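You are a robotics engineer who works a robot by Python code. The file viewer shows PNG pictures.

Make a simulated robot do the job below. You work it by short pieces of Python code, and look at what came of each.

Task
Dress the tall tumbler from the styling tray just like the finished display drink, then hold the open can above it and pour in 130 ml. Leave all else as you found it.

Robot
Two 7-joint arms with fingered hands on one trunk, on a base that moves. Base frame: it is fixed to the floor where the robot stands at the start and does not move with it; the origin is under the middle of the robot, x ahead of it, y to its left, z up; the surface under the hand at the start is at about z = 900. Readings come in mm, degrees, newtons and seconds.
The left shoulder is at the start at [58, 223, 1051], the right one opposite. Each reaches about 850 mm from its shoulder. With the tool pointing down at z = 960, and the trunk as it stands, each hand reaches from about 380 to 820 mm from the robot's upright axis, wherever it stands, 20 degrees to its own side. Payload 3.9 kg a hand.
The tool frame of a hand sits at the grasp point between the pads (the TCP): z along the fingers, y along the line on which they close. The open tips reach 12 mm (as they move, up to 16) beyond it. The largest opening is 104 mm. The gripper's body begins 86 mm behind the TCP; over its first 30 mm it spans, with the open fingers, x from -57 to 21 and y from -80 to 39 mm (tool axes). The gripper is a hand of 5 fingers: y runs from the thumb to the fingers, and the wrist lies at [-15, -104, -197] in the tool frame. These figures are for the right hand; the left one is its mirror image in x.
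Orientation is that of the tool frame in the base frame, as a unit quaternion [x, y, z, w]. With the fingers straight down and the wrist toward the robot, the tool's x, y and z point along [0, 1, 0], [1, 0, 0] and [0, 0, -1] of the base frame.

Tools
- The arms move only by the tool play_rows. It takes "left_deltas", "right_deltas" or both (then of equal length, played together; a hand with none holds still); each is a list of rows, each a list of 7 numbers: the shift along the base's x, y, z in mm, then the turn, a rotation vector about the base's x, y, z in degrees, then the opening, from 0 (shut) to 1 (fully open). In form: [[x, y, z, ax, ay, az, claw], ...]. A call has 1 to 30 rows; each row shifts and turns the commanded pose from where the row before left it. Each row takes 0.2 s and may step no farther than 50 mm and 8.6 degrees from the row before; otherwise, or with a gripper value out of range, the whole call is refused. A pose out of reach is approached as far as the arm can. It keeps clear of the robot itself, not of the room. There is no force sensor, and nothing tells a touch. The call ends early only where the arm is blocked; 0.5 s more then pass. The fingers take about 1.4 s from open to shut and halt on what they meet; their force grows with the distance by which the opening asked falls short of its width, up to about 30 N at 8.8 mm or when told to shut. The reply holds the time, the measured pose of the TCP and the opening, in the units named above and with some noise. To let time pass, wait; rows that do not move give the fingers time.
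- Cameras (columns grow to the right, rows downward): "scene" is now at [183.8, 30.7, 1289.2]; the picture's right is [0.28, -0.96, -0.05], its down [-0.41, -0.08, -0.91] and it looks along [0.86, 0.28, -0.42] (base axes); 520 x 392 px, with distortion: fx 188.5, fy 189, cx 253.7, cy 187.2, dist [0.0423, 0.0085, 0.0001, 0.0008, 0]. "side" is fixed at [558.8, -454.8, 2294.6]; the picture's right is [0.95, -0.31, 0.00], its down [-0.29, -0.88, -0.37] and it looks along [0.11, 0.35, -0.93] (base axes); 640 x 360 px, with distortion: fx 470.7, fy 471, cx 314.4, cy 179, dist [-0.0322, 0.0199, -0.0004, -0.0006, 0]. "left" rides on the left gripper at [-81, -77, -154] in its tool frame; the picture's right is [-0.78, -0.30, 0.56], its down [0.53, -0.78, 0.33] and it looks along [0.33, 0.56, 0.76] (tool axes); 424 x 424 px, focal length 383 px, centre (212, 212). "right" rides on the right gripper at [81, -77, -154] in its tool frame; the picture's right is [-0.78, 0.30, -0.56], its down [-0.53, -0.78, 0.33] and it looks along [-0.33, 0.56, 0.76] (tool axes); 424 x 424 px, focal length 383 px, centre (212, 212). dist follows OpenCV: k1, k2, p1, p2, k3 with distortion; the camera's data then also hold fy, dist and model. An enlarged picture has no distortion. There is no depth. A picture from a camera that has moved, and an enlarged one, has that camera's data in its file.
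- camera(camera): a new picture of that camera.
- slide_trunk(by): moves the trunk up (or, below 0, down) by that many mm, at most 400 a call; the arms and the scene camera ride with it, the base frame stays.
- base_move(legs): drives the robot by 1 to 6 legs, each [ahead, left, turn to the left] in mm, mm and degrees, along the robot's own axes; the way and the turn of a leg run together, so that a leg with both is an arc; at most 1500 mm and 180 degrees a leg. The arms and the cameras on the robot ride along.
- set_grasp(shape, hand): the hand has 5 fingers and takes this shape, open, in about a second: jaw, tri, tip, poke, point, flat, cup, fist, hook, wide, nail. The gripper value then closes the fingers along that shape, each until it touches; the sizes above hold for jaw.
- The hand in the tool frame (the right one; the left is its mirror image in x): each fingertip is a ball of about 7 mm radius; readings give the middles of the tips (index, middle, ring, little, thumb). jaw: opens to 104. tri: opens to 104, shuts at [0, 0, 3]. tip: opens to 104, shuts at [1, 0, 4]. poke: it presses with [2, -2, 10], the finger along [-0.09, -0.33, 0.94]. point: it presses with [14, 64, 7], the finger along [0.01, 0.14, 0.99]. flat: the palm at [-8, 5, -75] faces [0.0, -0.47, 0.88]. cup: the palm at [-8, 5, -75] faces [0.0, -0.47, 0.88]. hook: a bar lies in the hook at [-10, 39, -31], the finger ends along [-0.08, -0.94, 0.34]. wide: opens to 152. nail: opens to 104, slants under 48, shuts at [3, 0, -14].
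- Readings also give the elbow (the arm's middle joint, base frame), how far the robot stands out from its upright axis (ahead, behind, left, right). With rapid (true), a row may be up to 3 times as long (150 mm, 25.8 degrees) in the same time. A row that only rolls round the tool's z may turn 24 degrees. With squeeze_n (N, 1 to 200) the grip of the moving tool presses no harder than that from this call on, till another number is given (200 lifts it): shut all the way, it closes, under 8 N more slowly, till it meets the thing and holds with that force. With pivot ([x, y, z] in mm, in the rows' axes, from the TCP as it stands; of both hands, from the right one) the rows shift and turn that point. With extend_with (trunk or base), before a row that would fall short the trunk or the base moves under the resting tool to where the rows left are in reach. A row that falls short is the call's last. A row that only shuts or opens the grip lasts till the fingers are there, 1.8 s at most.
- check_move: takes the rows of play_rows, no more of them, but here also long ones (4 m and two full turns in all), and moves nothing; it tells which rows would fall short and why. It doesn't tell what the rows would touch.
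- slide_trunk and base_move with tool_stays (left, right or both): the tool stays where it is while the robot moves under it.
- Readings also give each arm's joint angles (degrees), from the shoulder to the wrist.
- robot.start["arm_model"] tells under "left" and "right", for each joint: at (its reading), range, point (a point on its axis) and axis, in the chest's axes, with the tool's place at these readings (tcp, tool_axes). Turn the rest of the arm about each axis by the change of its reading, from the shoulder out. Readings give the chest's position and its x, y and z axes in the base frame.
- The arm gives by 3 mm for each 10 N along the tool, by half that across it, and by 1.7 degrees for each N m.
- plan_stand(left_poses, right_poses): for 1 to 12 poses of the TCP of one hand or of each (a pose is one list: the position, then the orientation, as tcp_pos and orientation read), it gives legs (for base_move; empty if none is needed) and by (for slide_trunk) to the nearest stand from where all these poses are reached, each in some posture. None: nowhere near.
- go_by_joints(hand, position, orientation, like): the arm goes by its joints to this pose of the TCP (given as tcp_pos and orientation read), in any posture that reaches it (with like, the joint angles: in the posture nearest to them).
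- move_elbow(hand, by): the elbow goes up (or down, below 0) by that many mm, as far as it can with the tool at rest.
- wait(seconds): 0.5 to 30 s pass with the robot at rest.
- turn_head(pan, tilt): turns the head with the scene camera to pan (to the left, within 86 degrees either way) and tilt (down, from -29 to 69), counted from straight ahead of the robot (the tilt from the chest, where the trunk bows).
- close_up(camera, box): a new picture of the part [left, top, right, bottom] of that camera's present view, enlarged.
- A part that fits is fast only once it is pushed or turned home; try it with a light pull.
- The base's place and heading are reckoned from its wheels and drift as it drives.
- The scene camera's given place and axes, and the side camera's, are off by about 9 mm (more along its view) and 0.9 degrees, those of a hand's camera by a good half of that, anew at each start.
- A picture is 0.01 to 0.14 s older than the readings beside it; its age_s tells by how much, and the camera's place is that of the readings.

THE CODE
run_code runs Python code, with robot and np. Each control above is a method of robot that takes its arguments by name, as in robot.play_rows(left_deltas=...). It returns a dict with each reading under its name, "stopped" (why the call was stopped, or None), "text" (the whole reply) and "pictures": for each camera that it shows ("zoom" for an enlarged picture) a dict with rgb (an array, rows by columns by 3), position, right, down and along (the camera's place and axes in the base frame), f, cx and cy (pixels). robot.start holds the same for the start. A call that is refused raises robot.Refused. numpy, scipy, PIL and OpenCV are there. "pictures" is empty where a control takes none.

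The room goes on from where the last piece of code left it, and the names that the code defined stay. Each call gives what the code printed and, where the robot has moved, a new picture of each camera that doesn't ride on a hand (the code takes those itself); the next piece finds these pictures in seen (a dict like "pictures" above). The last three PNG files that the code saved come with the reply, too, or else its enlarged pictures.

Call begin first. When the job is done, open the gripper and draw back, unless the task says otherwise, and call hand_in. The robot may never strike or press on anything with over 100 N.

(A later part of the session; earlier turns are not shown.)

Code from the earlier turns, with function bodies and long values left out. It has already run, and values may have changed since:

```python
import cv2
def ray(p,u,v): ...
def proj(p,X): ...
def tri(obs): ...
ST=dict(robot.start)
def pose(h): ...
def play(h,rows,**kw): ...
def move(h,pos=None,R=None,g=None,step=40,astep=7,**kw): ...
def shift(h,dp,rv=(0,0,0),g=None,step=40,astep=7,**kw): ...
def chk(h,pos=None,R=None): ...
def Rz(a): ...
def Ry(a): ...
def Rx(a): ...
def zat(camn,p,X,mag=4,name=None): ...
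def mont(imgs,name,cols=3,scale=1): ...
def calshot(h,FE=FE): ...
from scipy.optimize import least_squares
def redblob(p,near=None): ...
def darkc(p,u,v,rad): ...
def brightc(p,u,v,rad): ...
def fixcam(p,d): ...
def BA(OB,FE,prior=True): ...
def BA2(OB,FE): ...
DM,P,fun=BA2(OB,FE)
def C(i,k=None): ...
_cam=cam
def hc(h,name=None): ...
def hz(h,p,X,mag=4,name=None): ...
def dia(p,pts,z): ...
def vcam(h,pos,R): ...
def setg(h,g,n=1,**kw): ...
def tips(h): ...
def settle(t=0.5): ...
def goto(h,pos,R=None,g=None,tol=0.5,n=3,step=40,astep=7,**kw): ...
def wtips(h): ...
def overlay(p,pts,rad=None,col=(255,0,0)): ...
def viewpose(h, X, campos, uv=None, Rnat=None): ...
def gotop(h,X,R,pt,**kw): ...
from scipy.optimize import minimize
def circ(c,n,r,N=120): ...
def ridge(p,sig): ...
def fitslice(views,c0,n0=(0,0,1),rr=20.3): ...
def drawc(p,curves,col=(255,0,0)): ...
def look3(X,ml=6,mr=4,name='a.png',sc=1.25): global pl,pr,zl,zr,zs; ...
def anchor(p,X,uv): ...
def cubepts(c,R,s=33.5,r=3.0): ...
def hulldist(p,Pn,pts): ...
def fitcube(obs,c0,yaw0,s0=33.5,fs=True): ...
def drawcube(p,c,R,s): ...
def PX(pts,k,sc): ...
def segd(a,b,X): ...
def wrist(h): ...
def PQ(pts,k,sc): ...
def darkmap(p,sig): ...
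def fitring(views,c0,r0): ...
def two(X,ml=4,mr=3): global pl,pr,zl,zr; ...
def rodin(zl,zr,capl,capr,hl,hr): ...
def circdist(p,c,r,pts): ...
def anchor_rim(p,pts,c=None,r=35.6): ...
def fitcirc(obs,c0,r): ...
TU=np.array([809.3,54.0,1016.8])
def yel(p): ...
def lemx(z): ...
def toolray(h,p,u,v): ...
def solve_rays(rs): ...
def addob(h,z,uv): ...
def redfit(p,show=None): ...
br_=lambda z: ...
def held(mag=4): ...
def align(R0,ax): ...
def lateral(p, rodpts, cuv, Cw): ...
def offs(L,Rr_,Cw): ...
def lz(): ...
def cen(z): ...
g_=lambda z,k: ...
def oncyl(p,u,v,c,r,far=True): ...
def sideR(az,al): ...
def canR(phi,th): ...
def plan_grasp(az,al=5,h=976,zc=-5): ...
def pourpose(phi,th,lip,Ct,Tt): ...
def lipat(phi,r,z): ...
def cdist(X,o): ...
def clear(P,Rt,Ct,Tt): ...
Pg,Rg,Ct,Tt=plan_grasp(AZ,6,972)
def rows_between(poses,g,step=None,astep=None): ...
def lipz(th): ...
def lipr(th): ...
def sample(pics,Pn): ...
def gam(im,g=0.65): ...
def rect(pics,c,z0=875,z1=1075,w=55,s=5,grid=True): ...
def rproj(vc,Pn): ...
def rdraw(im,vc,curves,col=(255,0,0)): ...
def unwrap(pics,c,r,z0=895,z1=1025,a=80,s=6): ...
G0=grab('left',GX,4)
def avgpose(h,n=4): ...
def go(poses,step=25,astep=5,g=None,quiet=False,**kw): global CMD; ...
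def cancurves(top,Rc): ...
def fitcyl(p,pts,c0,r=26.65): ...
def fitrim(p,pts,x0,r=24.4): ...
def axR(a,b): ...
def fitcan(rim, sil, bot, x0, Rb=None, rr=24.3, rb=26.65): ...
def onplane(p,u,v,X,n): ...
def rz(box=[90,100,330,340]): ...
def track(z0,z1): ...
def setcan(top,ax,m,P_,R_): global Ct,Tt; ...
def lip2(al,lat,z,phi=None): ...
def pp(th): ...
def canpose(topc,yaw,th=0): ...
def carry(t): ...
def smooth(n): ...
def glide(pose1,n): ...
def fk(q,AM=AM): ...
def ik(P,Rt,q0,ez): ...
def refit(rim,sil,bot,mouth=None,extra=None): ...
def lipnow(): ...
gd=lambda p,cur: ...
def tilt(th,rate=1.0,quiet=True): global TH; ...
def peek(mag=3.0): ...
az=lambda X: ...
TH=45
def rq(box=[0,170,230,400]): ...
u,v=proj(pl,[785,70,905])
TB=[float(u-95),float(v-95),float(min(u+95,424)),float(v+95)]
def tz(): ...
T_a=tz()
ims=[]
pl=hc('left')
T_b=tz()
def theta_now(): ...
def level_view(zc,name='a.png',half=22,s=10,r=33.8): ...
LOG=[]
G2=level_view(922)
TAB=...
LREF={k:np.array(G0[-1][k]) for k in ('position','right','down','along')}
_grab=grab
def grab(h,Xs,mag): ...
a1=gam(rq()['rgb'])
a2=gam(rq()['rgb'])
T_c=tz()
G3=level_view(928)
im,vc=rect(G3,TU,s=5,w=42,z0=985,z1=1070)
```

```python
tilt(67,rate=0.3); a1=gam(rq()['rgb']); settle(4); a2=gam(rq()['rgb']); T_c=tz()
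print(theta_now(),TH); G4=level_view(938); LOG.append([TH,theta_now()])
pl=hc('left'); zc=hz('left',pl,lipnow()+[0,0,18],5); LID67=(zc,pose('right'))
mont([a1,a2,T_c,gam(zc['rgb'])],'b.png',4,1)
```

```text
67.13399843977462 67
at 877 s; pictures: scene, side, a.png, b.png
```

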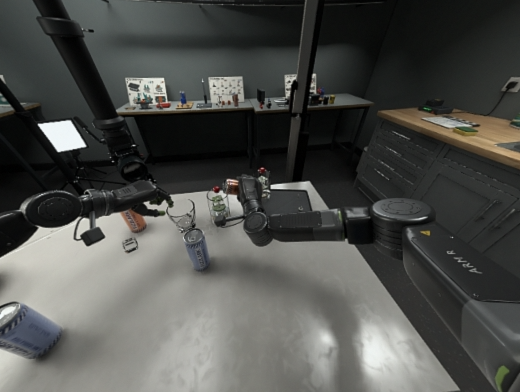

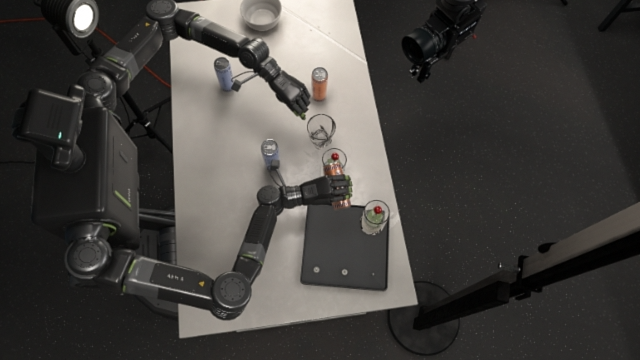

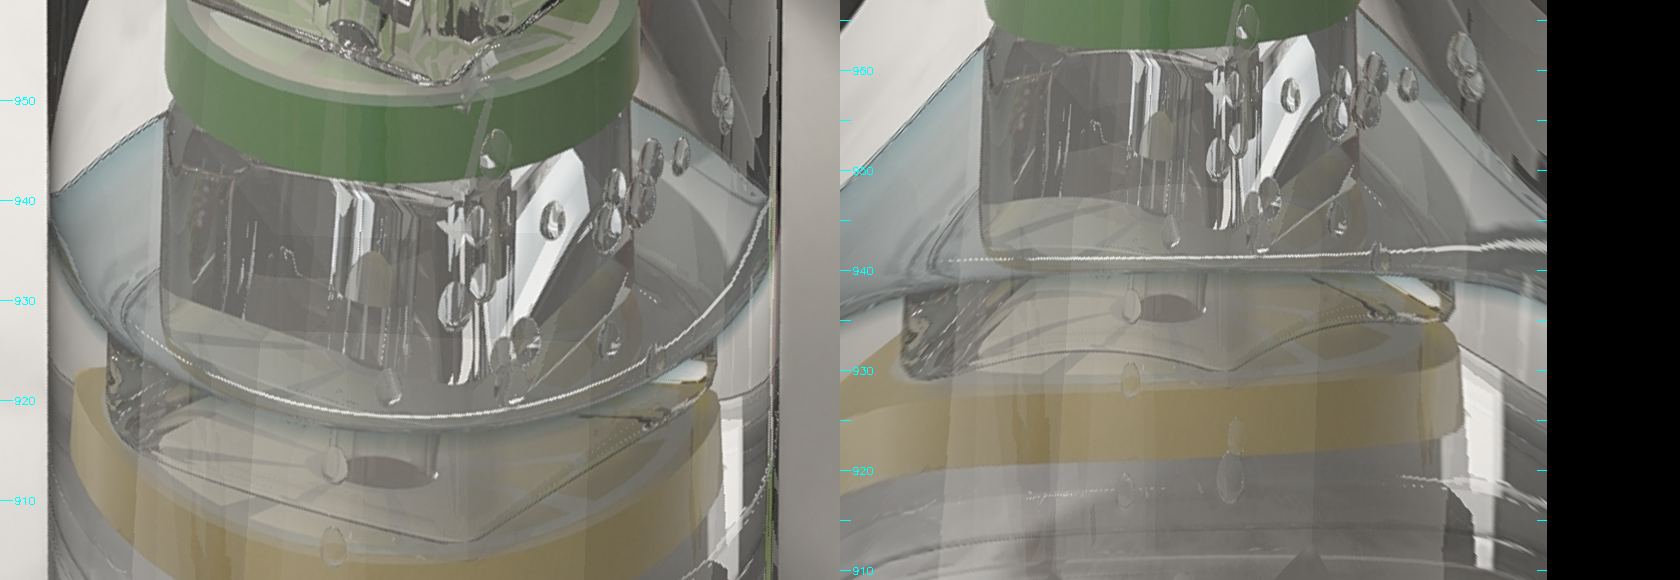

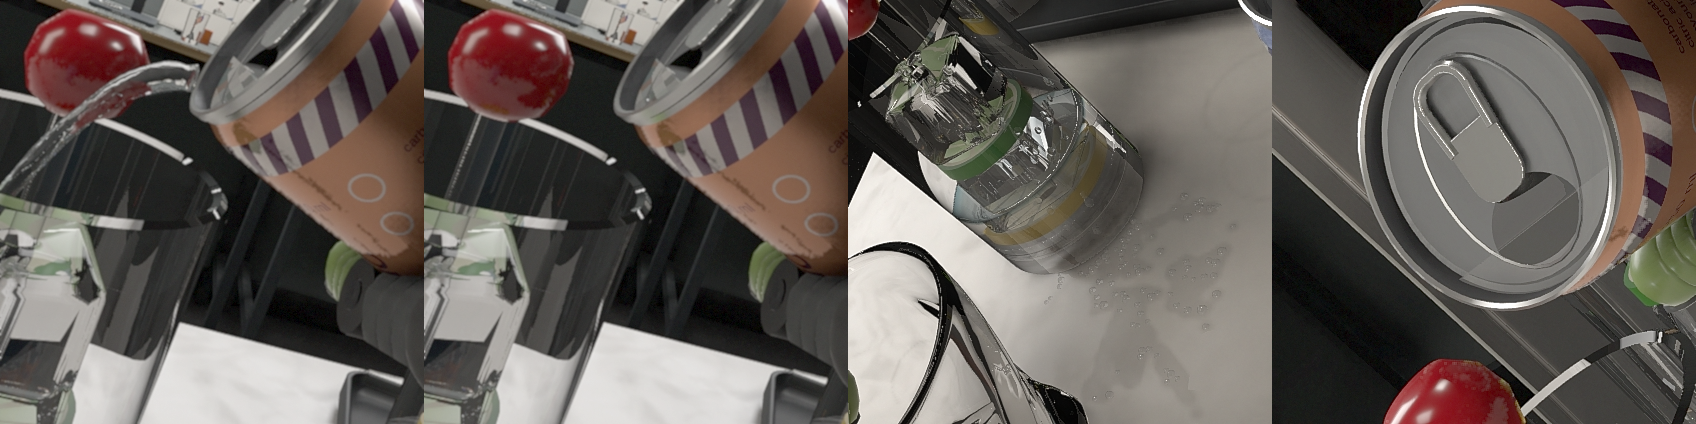

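```python
zc,(P_,R_)=LID67; Rc=R_*Ct; top0=P_+R_.apply(Tt)
rim=np.array([(1450,8),(1520,28),(1590,100),(1620,190),(1600,270),(1540,305),(1460,285),(1390,215),(1361,130),(1385,45)],float)-[1272,0]
axc=Rc.apply([0,0,1])
def rimfix(p,pts,top0,ax,r=24.3):
    def res(x):
        uv=proj(p,circ(x,ax,r,1440)); return np.r_[[np.min(np.linalg.norm(uv-q,axis=1)) for q in pts]]
    s=minimize(lambda x:(res(x)**2).sum(),top0,method='Nelder-Mead',options={'initial_simplex':np.vstack([top0,top0+np.eye(3)*2])}); return s.x,res(s.x)
top,f=rimfix(zc,rim,top0,axc); print(top-top0,f)
for h in (-4,-5):
    Q=np.array([onplane(zc,u,v,top+h*axc,axc) for u,v in [(190,280),(250,232),(308,188)]]); print(Rc.inv().apply(Q-top),'axis level',(Q[:,2]-top[2])/axc[2])
tilt(45,rate=2.5); tilt(15,rate=2.0); print(ST['right_joint angles'],ST['right_elbow']); settle(2)
G5=level_view(938)
pd=_cam('side'); P_,R_=pose('right'); zd=zat('side',pd,P_+R_.apply(Tt),6); pr=hc('right'); pl=hc('left'); mont([gam(zd['rgb'])[:,108:532],gam(pr['rgb']),gam(pl['rgb'])],'b.png',3,1.3)
```

```text
[-0.1 -0.7 -1.8] [ 4.5  9.  10.   3.  11.8  3.6 11.4  9.   3.6 10.1]
[[ 12.1 -19.8  -4. ]
 [ 12.1  -4.1  -4. ]
 [ 12.4   9.8  -4. ]] axis level [-33.  -32.8 -33.4]
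[[ 12.1 -20.5  -5. ]
 [ 12.1  -4.8  -5. ]
 [ 12.4   9.2  -5. ]] axis level [-33.8 -33.6 -34.2]
[66.7, 27.7, -83.7, 91.9, 161.6, 59.3, -23.7] [400.4, -282.7, 1102.5]
at 885 s; pictures: scene, side, a.png, b.png
```

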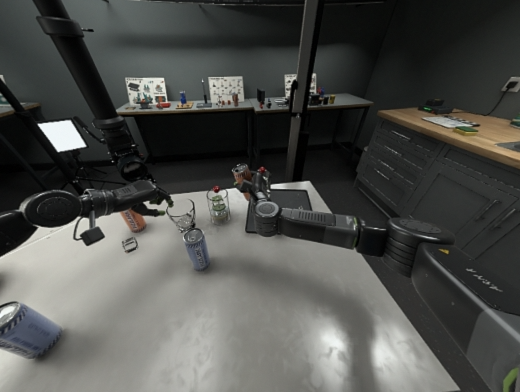

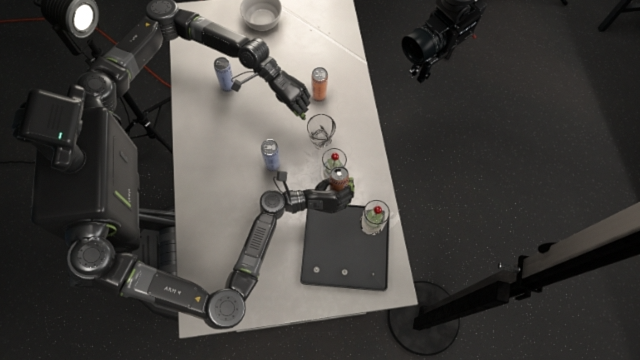

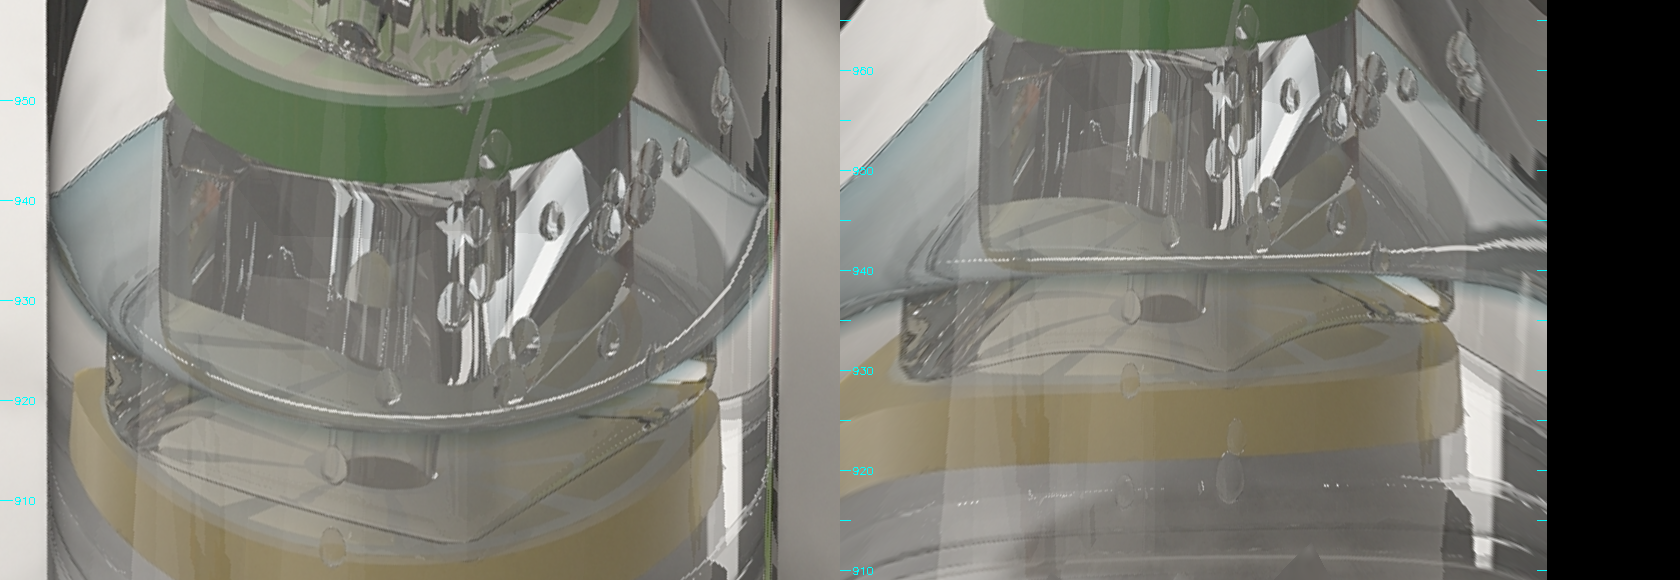

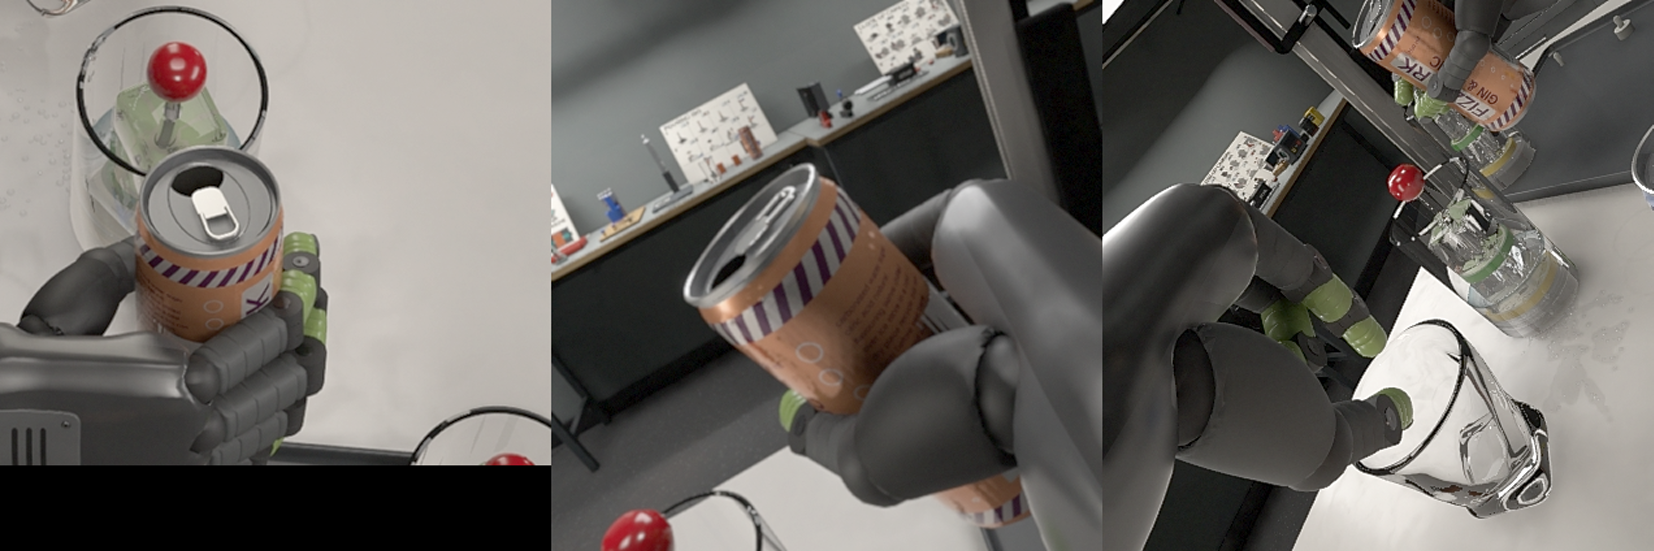

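```python
zr=rz(); pr=hc('right'); zp=rz([235,190,335,290]); PR15=(zr,pr,zp,pose('right'))
P_,R_=pose('right'); Rc=R_*Ct; top=P_+R_.apply(Tt); hole=top+Rc.apply([12,0,-4])
LBACK=pose('left')
for ang,side in ((36,0),(36,20),(36,35)):
    d=Rc.apply(Rz(side).apply([np.sin(np.radians(ang)),0,np.cos(np.radians(ang))])); cp=hole+300*d
    pos,R=viewpose('left',hole,cp,(300,200),LBACK[1]); print(cp,pos,pos+R.apply([15,-104,-197]),chk('left',pos,R)[:100].replace('\n',' '))
mont([gam(zr['rgb']),gam(zp['rgb'])],'a.png',2,2)
```

```text
[ 783.5  213.  1295.8] [ 842.3   86.9 1166. ] [ 882.5  256.7 1305.4] left hand would fall short: row 5 (row 5: the arm is stretched; short by 27.0 mm and 5.0 degrees; no
[ 723.6  200.6 1299.1] [ 816.9   91.4 1174.2] [ 812.3  259.3 1321.3] every row is in reach left fingertips at the last pose, as now bent (base frame): [[821.0, 76.0, 117
[ 683.6  178.7 1304.9] [ 798.    89.5 1181.8] [ 762.4  246.3 1336.7] every row is in reach left fingertips at the last pose, as now bent (base frame): [[804.0, 75.0, 118
at 885 s; pictures: scene, side, a.png
```

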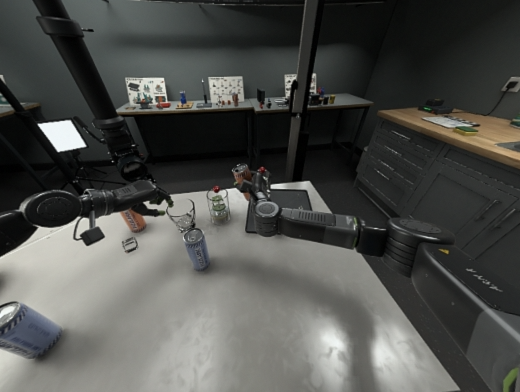

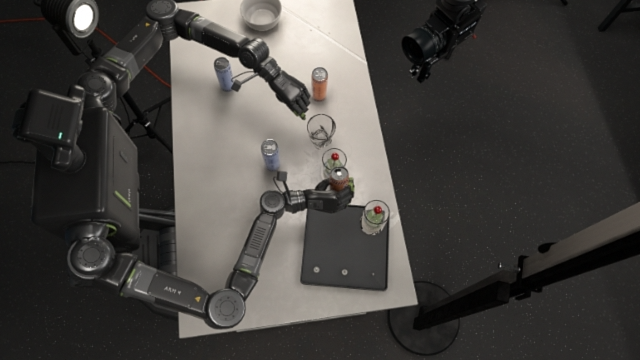

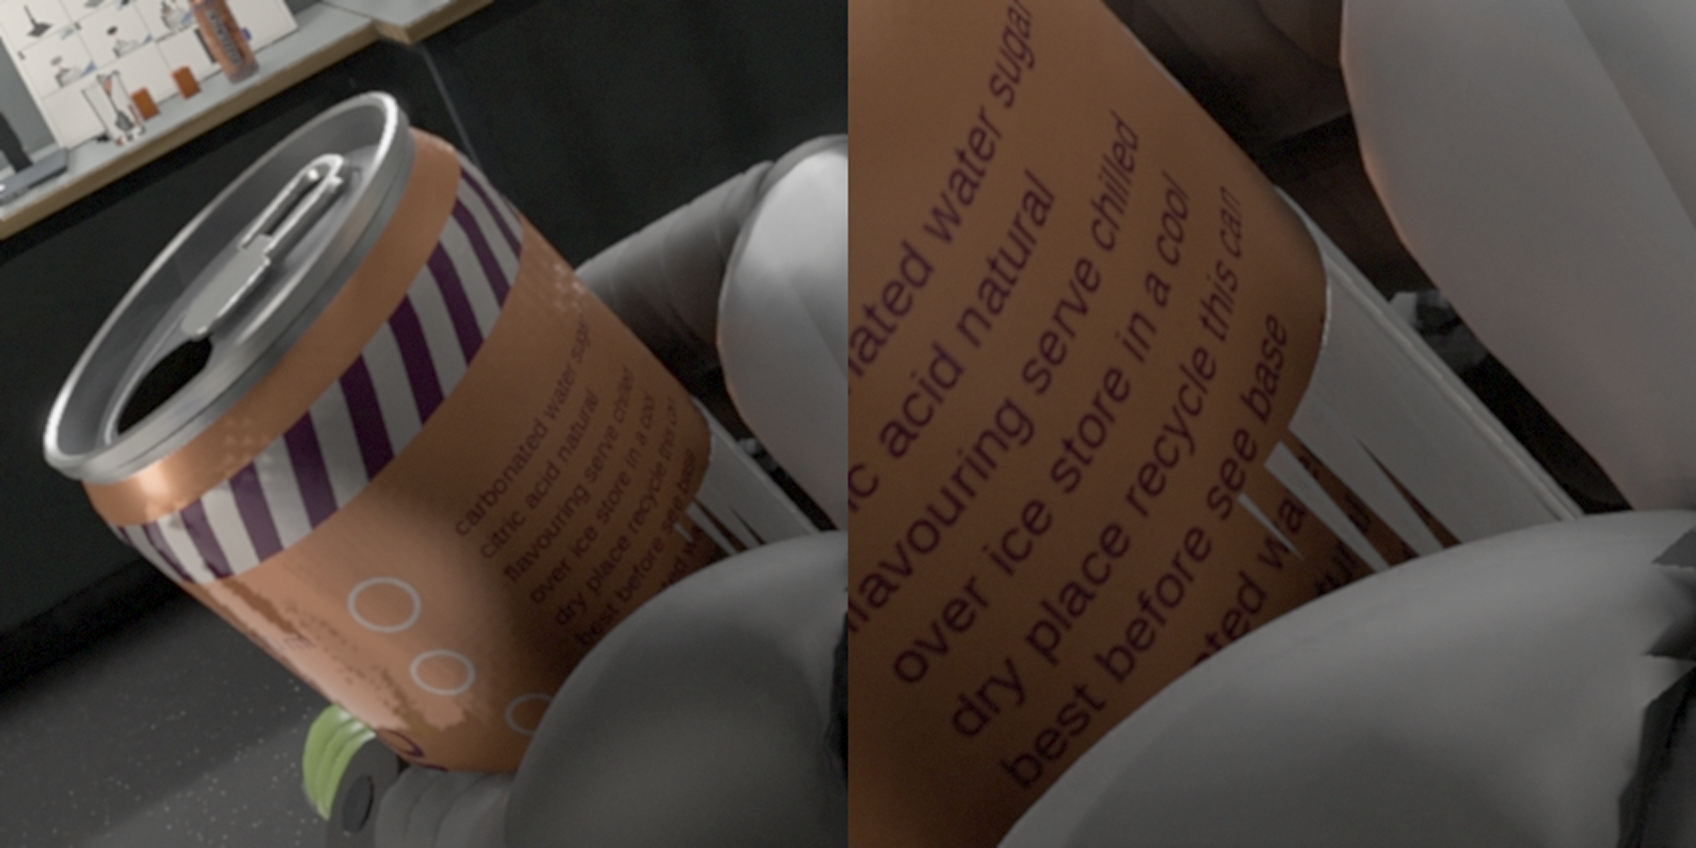

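```python
def oncan(p,u,v,top,ax,r=26.65,far=False):
    o,d=ray(p,u,v); oo=(o-top)-ax*((o-top)@ax); dd=d-ax*(d@ax); a=dd@dd; b=oo@dd; q=b*b-a*(oo@oo-r*r)
    return None if q<0 else o+d*(-b+(1 if far else -1)*np.sqrt(q))/a
def fitcan2(rim,sil,x0,Rb,rr=24.3,rb=26.65):
    def res(x):
        ax=Rb.apply(axR(x[3],x[4])); out=[]
        for p,pts in rim:
            for q in pts:
                X=onplane(p,*q,x[:3],ax); o,d=ray(p,*q); e=(X-x[:3]); n=e/np.linalg.norm(e); tg=np.cross(ax,n); nn=np.cross(d,tg); nn/=np.linalg.norm(nn)
                out.append((np.linalg.norm(e)-rr)*abs(n@nn))
        for p,pts in sil:
            for q in pts:
                o,d=ray(p,*q); n=np.cross(d,ax); n/=np.linalg.norm(n); out.append(abs((x[:3]-o)@n)-rb)
        return np.array(out)
    s=least_squares(res,x0); return s.x[:3],Rb.apply(axR(*s.x[3:])),s.fun
zr,pr,zp,(P_,R_)=PR15; Rc=R_*Ct; top0=P_+R_.apply(Tt)
rim=np.array([(385,93),(320,113),(220,180),(125,285),(65,380),(49,435),(90,455),(195,398),(295,305),(372,208),(403,130)])/2; sil=np.array([(565,265),(680,395),(180,580),(260,648),(330,703)])/2
top,ax,f=fitcan2([(zr,rim)],[(zr,sil)],np.r_[top0,0,0],Rc); print(Rc.inv().apply(top-top0),np.degrees(Rc.inv().apply(ax)[:2]),f)
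for t_,a_ in ((top,ax),(top0,Rc.apply([0,0,1]))):
    Q=[oncan(zp,u,v,t_,a_) for u,v in PQ([(1240,495),(1268,455),(1300,400),(1322,330)],1,2)]; print('now',[None if q is None else round((q[2]-t_[2])/a_[2],1) for q in Q])
# baseline, same camera box, hand at the 24 degree attitude
R24=canR(92,24)*Ct.inv(); up=R_.apply(R24.inv().apply([0,0,1.]))
rim0=PQ([(1240,99),(1175,118),(1075,185),(978,290),(918,385),(903,440),(945,460),(1050,403),(1150,310),(1228,213),(1260,135)],1,2); sil0=PQ([(1420,265),(1450,305),(1035,583),(1115,652),(1185,708)],1,2)
t0_,a0_,f=fitcan2([(zr,rim0)],[(zr,sil0)],np.r_[top0,0,0],Rc)
Q=[oncan(zr,u,v,t0_,a0_) for u,v in PQ([(1395,387),(1430,357),(1450,322)],1,2)]; print('before',[None if q is None else round((q-t0_)@up/(a0_@up),1) for q in Q])
d=Rc.apply(Rz(20).apply([np.sin(np.radians(38)),0,np.cos(np.radians(38))])); hole=top0+Rc.apply([12,0,-4]); pos,R=viewpose('left',hole,hole+300*d,(300,200),LBACK[1]); print(chk('left',pos,R)[:25])
LD1=np.array([0,0,90.]); shift('left',LD1); LP1=pose('left'); LD2=(pos-LP1[0],np.degrees((R*LP1[1].inv()).as_rotvec())); shift('left',*LD2); settle()
pl=hc('left'); zl=hz('left',pl,hole-Rc.apply([10,0,0]),4.5); zh=hz('left',pl,hole,10); mont([gam(zl['rgb']),gam(zh['rgb'],0.45)],'a.png',2,2)
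```

```text
[1.2 0.9 1.6] [1.3 0.5] [ 0.3  0.   0.3 -0.2 -0.3 -0.   0.  -0.  -0.1  0.1 -0.  -0.3 -0.  -0.1  0.2  0.1]
now [np.float64(-42.9), np.float64(-42.9), np.float64(-43.1), np.float64(-43.5)]
now [np.float64(-41.7), np.float64(-41.8), np.float64(-42.0), np.float64(-42.4)]
before [np.float64(-18.3), np.float64(-18.3), np.float64(-18.0)]
every row is in reach
lef
left at [ 750.1  209.2 1135.5] w 13.2
left at [ 817.6   94.2 1173.1] w 13.2
at 889 s; pictures: scene, side, a.png
```

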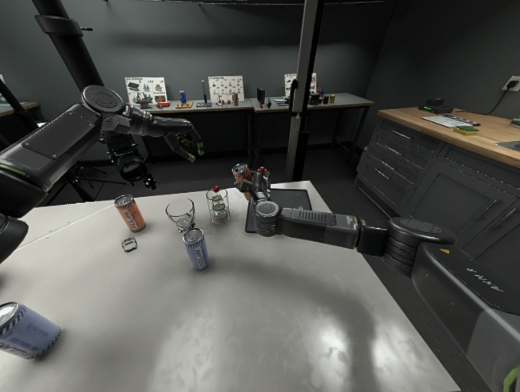

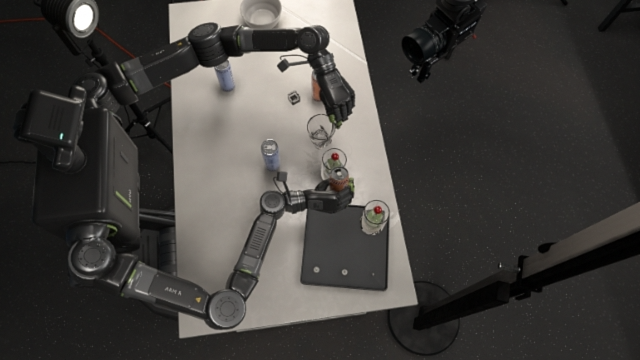

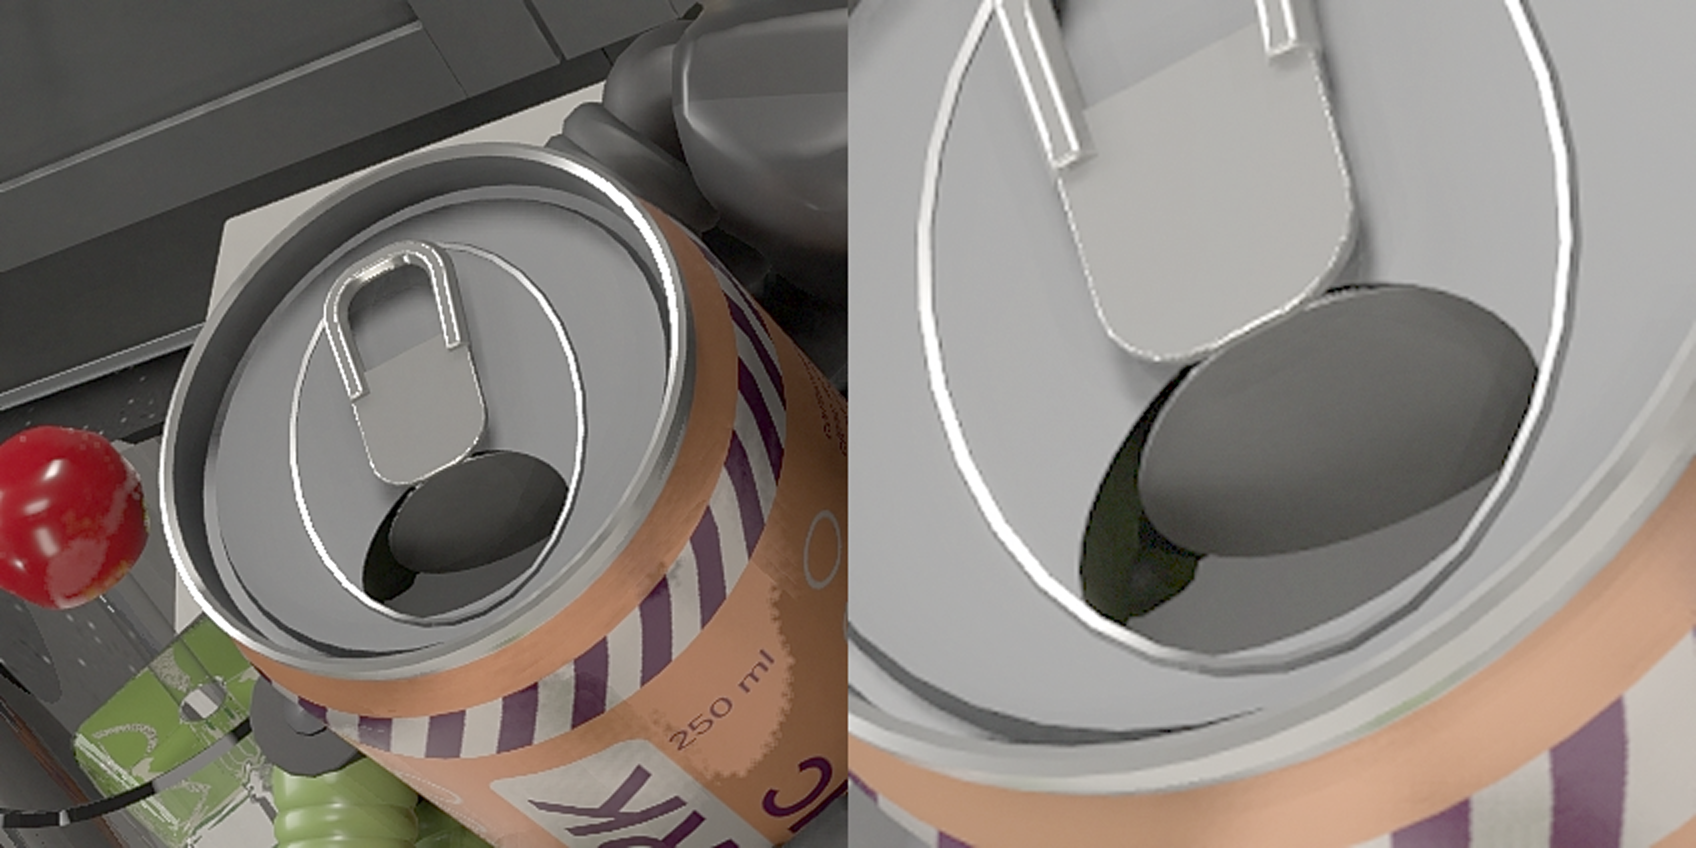

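```python
P_,R_=pose('right'); Rc=R_*Ct; top0=P_+R_.apply(Tt)
rim=np.array([(500,148),(620,190),(682,320),(660,460),(560,590),(400,668),(270,652),(180,560),(168,440),(240,280),(370,177)])/2
sil=np.array([(300,715),(380,790),(720,270),(800,350)])/2
top,ax,f=fitcan2([(zl,rim)],[],np.r_[top0,0,0],Rc); print(Rc.inv().apply(top-top0),np.degrees(Rc.inv().apply(ax)[:2]),f)
Q=[oncan(zh,u,v,top,ax,26.3,True) for u,v in PQ([(1128,620),(1170,600),(1200,562)],1,2)]; print([round((q[2]-top[2])/ax[2],1) for q in Q],[Rc.inv().apply(q-top) for q in Q])
zc,(P6,R6)=LID67; Rc6=R6*Ct; t6=P6+R6.apply(Tt)
rim=np.array([(1450,8),(1520,28),(1590,100),(1620,190),(1600,270),(1540,305),(1460,285),(1390,215),(1361,130),(1385,45)],float)-[1272,0]
t6b,a6,f=fitcan2([(zc,rim)],[],np.r_[t6,0,0],Rc6); print(t6b-t6,np.degrees(np.arccos(a6[2])),f)
mont([drawc(zc,[circ(t6b,a6,24.3,300)],(0,255,255))],'a.png',1,2)
```

```text
[5.4 1.3 3.6] [ 3.  -3.7] [-0.   0.1 -0.2  0.1 -0.   0.  -0.1  0.1 -0.   0.  -0. ]
[np.float64(-41.1), np.float64(-43.4), np.float64(-44.0)] [array([-14.2, -20.6, -44.1]), array([-16.3, -19.4, -46.8]), array([-18.3, -17.9, -48. ])]
[-11.5  15.6   2.7] 73.52612693059201 [ 0.2  0.  -0.2 -0.   0.1 -0.  -0.1  0.1  0.2 -0.3]
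at 889 s; pictures: a.png
```

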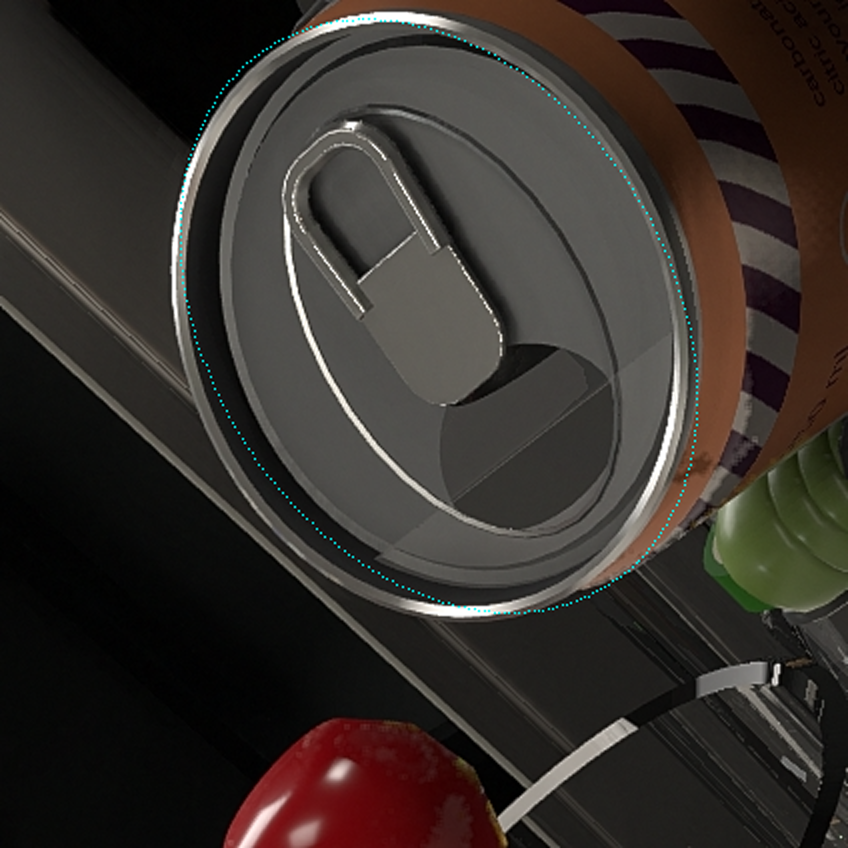

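```python
shift('left',-LD2[0],-LD2[1]); shift('left',-LD1); settle(); print(pose('left')[0]-LBACK[0],ST['left_elbow'])
zr,pr,zp,(P_,R_)=PR15; Rc=R_*Ct; top0=P_+R_.apply(Tt)
rim=np.array([(385,93),(320,113),(220,180),(125,285),(65,380),(49,435),(90,455),(195,398),(295,305),(372,208),(403,130)])/2; sil=np.array([(565,265),(680,395),(180,580),(260,648),(330,703)])/2
top,ax,f=fitcan2([(zr,rim)],[(zr,sil)],np.r_[top0,0,0],Rc); setcan(top,ax,Rc.apply([1,0,0]),P_,R_)
TAB=np.array([[15,-60,1110],[30,-34,1070],[40,-23,1057],[45,-20,1051],[50,-19,1046],[57,-19,1042],[65,-19.5,1038],[80,-19.5,1037],[95,-19.5,1037]],float)
for th in (30,45,55,65,75,82): print(th,clear(*pp(th),Ct,Tt))
TH=16.3; tilt(50,rate=2.0); tilt(64,rate=1.0); settle(1); print(ST['right_joint angles'],ST['right_elbow'])
Gx=grab('left',[[809,54,1015],[809,54,940],[800,40,1050]],3.6); im,vc=rect(Gx,TU,s=5,w=60,z0=900,z1=1070)
pr=hc('right'); P_,R_=pose('right'); cur=cancurves(P_+R_.apply(Tt),R_*Ct)[:1]+[circ(TU,[0,0,1],35.6,200)]; cur.append(np.array([lipnow()-[0,0,k] for k in np.arange(0,lipnow()[2]-1017,1.)]))
mont([rdraw(im,vc,cur),cv2.resize(gd(pr,cur),None,fx=2,fy=2)],'a.png',2,1); print(lipnow())
```

```text
left at [ 752.7  209.8 1134.8] w 13.2
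left at [ 750.8  211.2 1046.2] w 13.2
[-1.5 -0.7 -0.4] [440.5, 579.2, 1163.6]
30 {'tumb': ('thumbip', 12), 'cherry': ('can', 32), 'disp': ('little', 42), 'blue': ('cam', 92), 'rocks': ('thumbip', 131), 'tray': ('can', 42)}
45 {'tumb': ('can', 12), 'cherry': ('can', 13), 'disp': ('can', 40), 'blue': ('cam', 58), 'rocks': ('can', 120), 'tray': ('can', 44)}
55 {'tumb': ('can', 11), 'cherry': ('can', 10), 'disp': ('can', 34), 'blue': ('cam', 46), 'rocks': ('can', 116), 'tray': ('can', 54)}
65 {'tumb': ('can', 11), 'cherry': ('can', 10), 'disp': ('can', 29), 'blue': ('cam', 36), 'rocks': ('can', 114), 'tray': ('can', 69)}
75 {'tumb': ('can', 14), 'cherry': ('can', 10), 'disp': ('can', 27), 'blue': ('cam', 30), 'rocks': ('can', 114), 'tray': ('thumbip', 88)}
82 {'tumb': ('can', 15), 'cherry': ('can', 9), 'disp': ('can', 28), 'blue': ('cam', 26), 'rocks': ('can', 114), 'tray': ('wrist', 94)}
[74.6, 23.3, -100.4, 88.4, 155.6, 67.7, -54.0] [425.3, -262.6, 1130.4]
[ 787.7   32.5 1038. ]
at 900 s; pictures: scene, side, a.png
```

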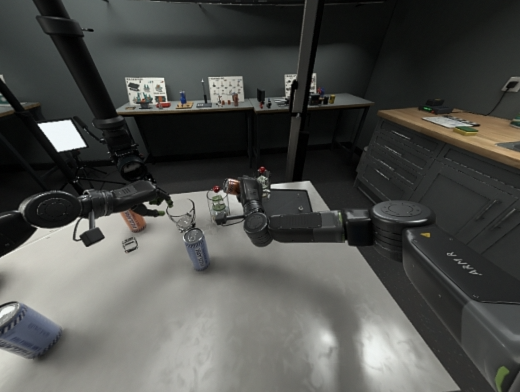

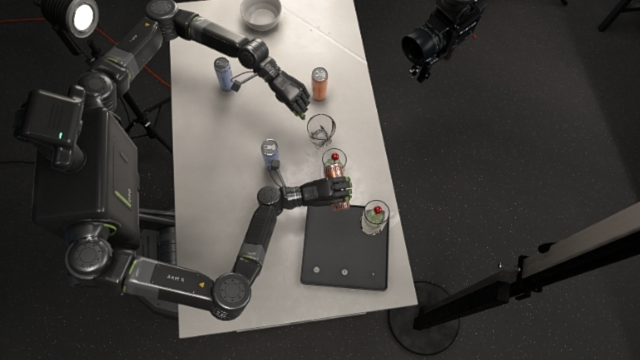

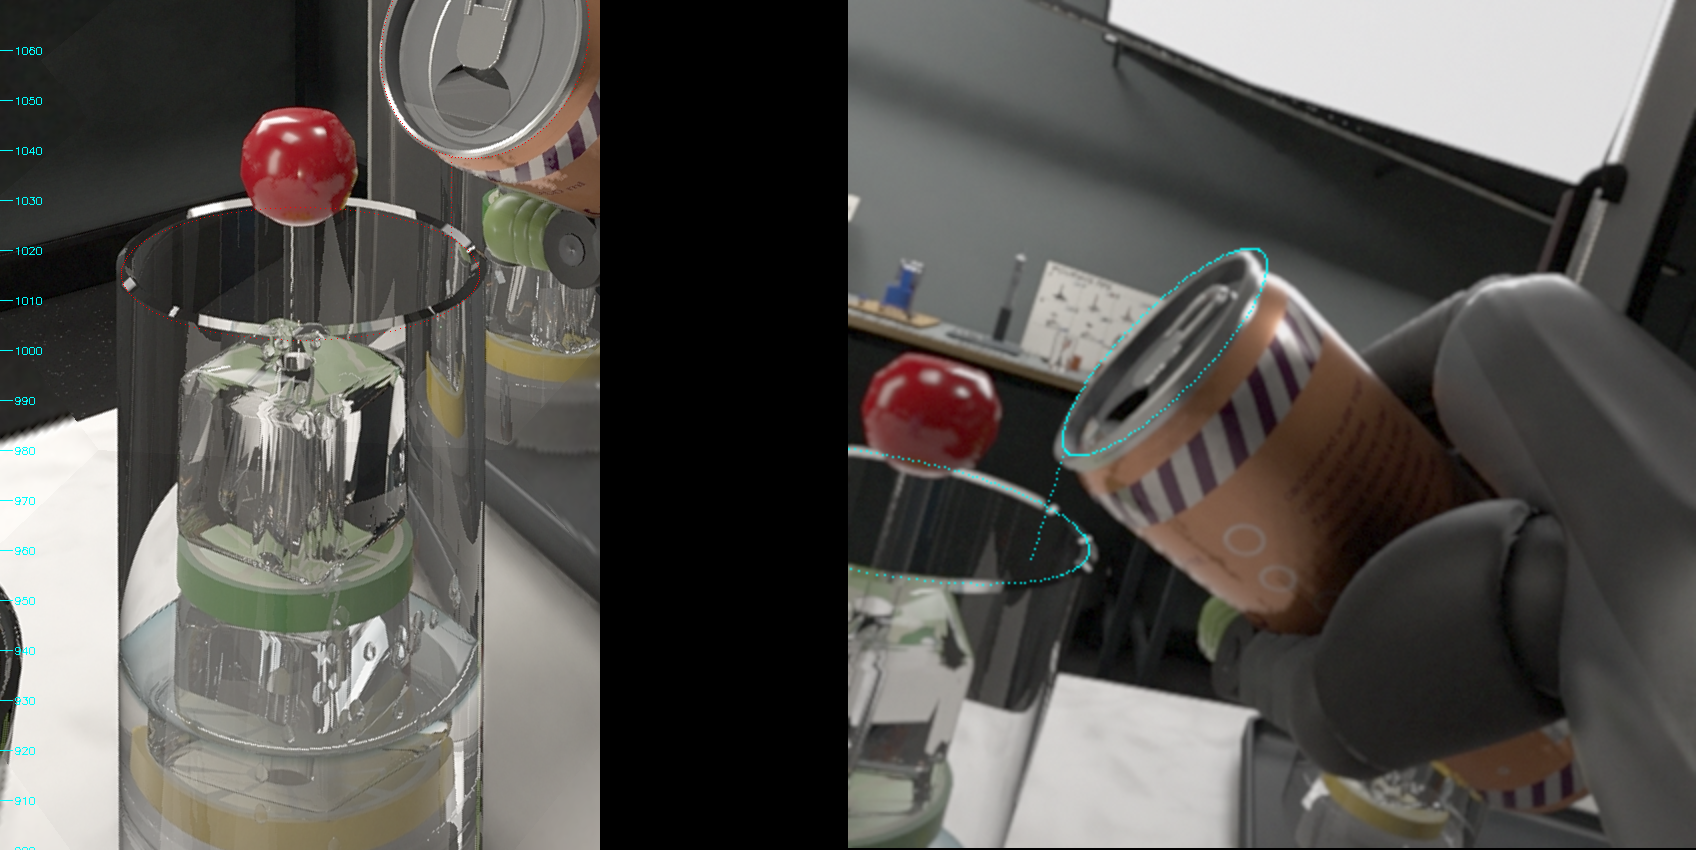

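```python
TAB[6:,1]=-17.8; LAT=20.5; glide(pp(64),4)
def level_un(zc,half=14,s=10):
    G=grab('left',[[809-12,54+14,zc],[809-22,54+25,zc],[809,54+33,zc],[809-33,54,zc]],6)
    return unwrap(G,TU,33.8,zc-half,zc+half,62,s)
LREF['position']=LREF['position']+np.array([0,0,-2.0])
U0=level_un(941)
tilt(67,rate=0.6); tilt(72,rate=0.25); a1=gam(rq()['rgb']); settle(4); a2=gam(rq()['rgb']); T_c=tz()
U1=level_un(948); print(theta_now())
mont([U0,U1],'a.png',2,1.3); mont([a1,a2,T_c],'b.png',3,1.2)
```

```text
at [ 815.9  -26.4 1016.7] err [-0.5 -1.8 -1.1] ang 0.46 elbow [425.4, -261.6, 1132.5] w 21.5 t 900.9
72.25202632345753
at 911 s; pictures: scene, side, a.png, b.png
```

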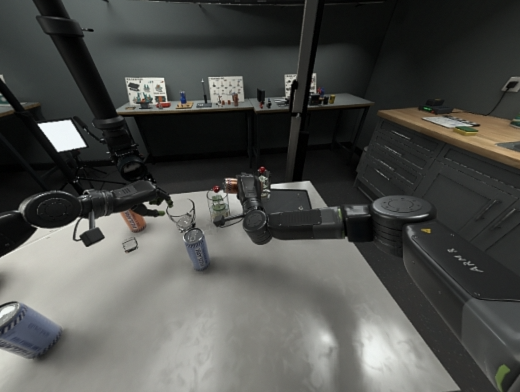

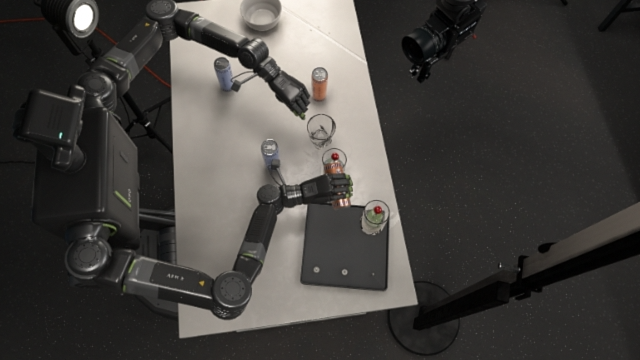

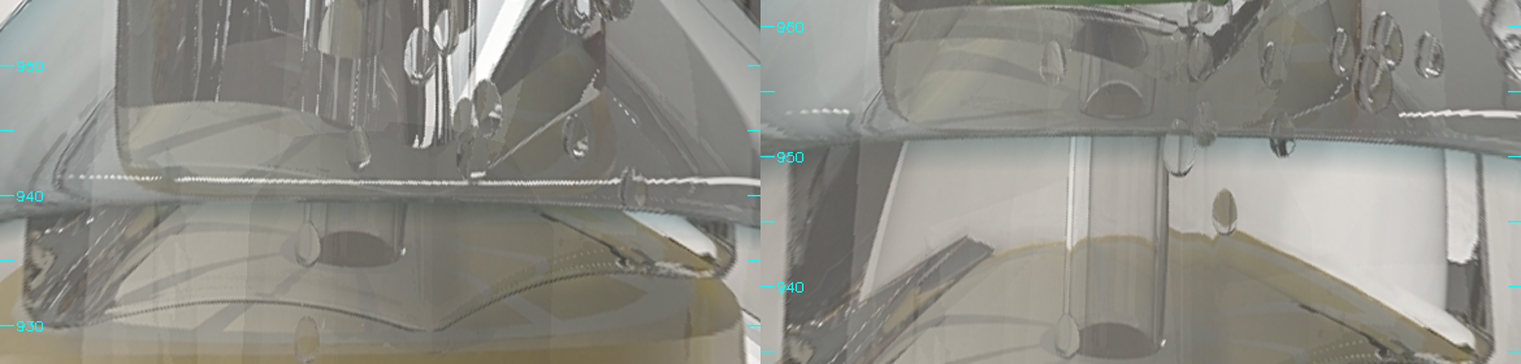

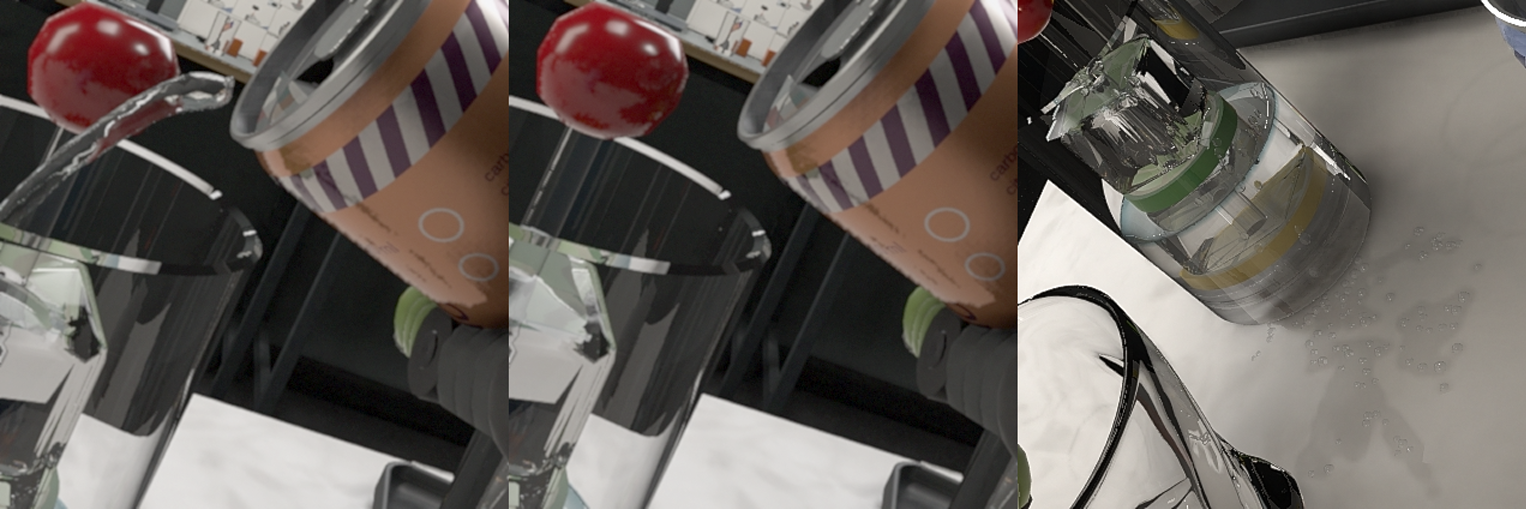

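```python
def strip(zc,half=14,s=12):
    G=grab('left',[[809-22,54+25,zc]],6)
    return unwrap(G,TU,33.8,zc-half,zc+half,22,s)
ims=[strip(958)]; ths=[TH]
for k in range(5):
    tilt(TH+0.45,rate=0.23); settle(2.5); ims.append(strip(958)); ths.append(TH)
mont(ims,'a.png',6,1.1); print(ths,theta_now())
```

```text
[72, 72.45, 72.9, 73.35000000000001, 73.80000000000001, 74.25000000000001] 74.25157255288758
at 927 s; pictures: scene, side, a.png
```

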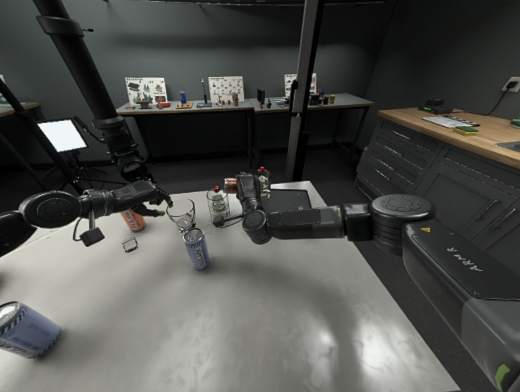

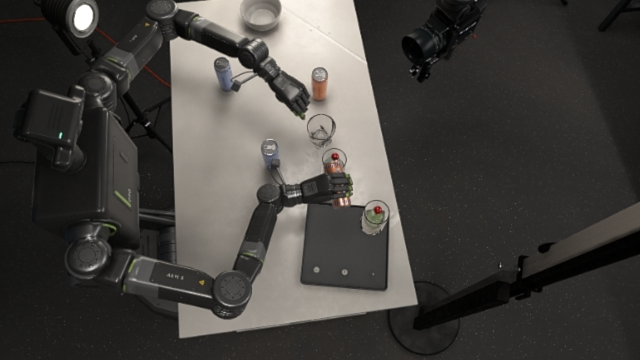

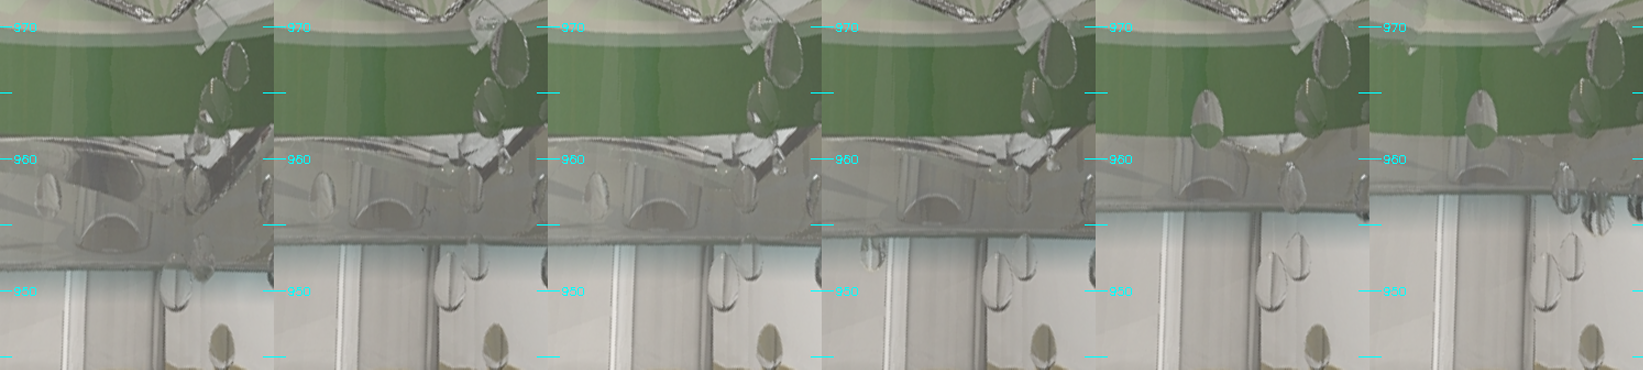

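```python
ims=[]; ths=[]
for k in range(5):
    tilt(TH+0.5,rate=0.25); 
    if k==4: a1=gam(rq()['rgb'])
    settle(2.5); ims.append(strip(964)); ths.append(TH)
mont(ims,'a.png',5,1.3); print(ths,theta_now()); T_c=tz(); pr=hc('right'); mont([a1,gam(pr['rgb']),T_c],'b.png',3,1.2)
```

```text
[74.75000000000001, 75.25000000000001, 75.75000000000001, 76.25000000000001, 76.75000000000001] 76.95960800142024
at 945 s; pictures: scene, side, a.png, b.png
```

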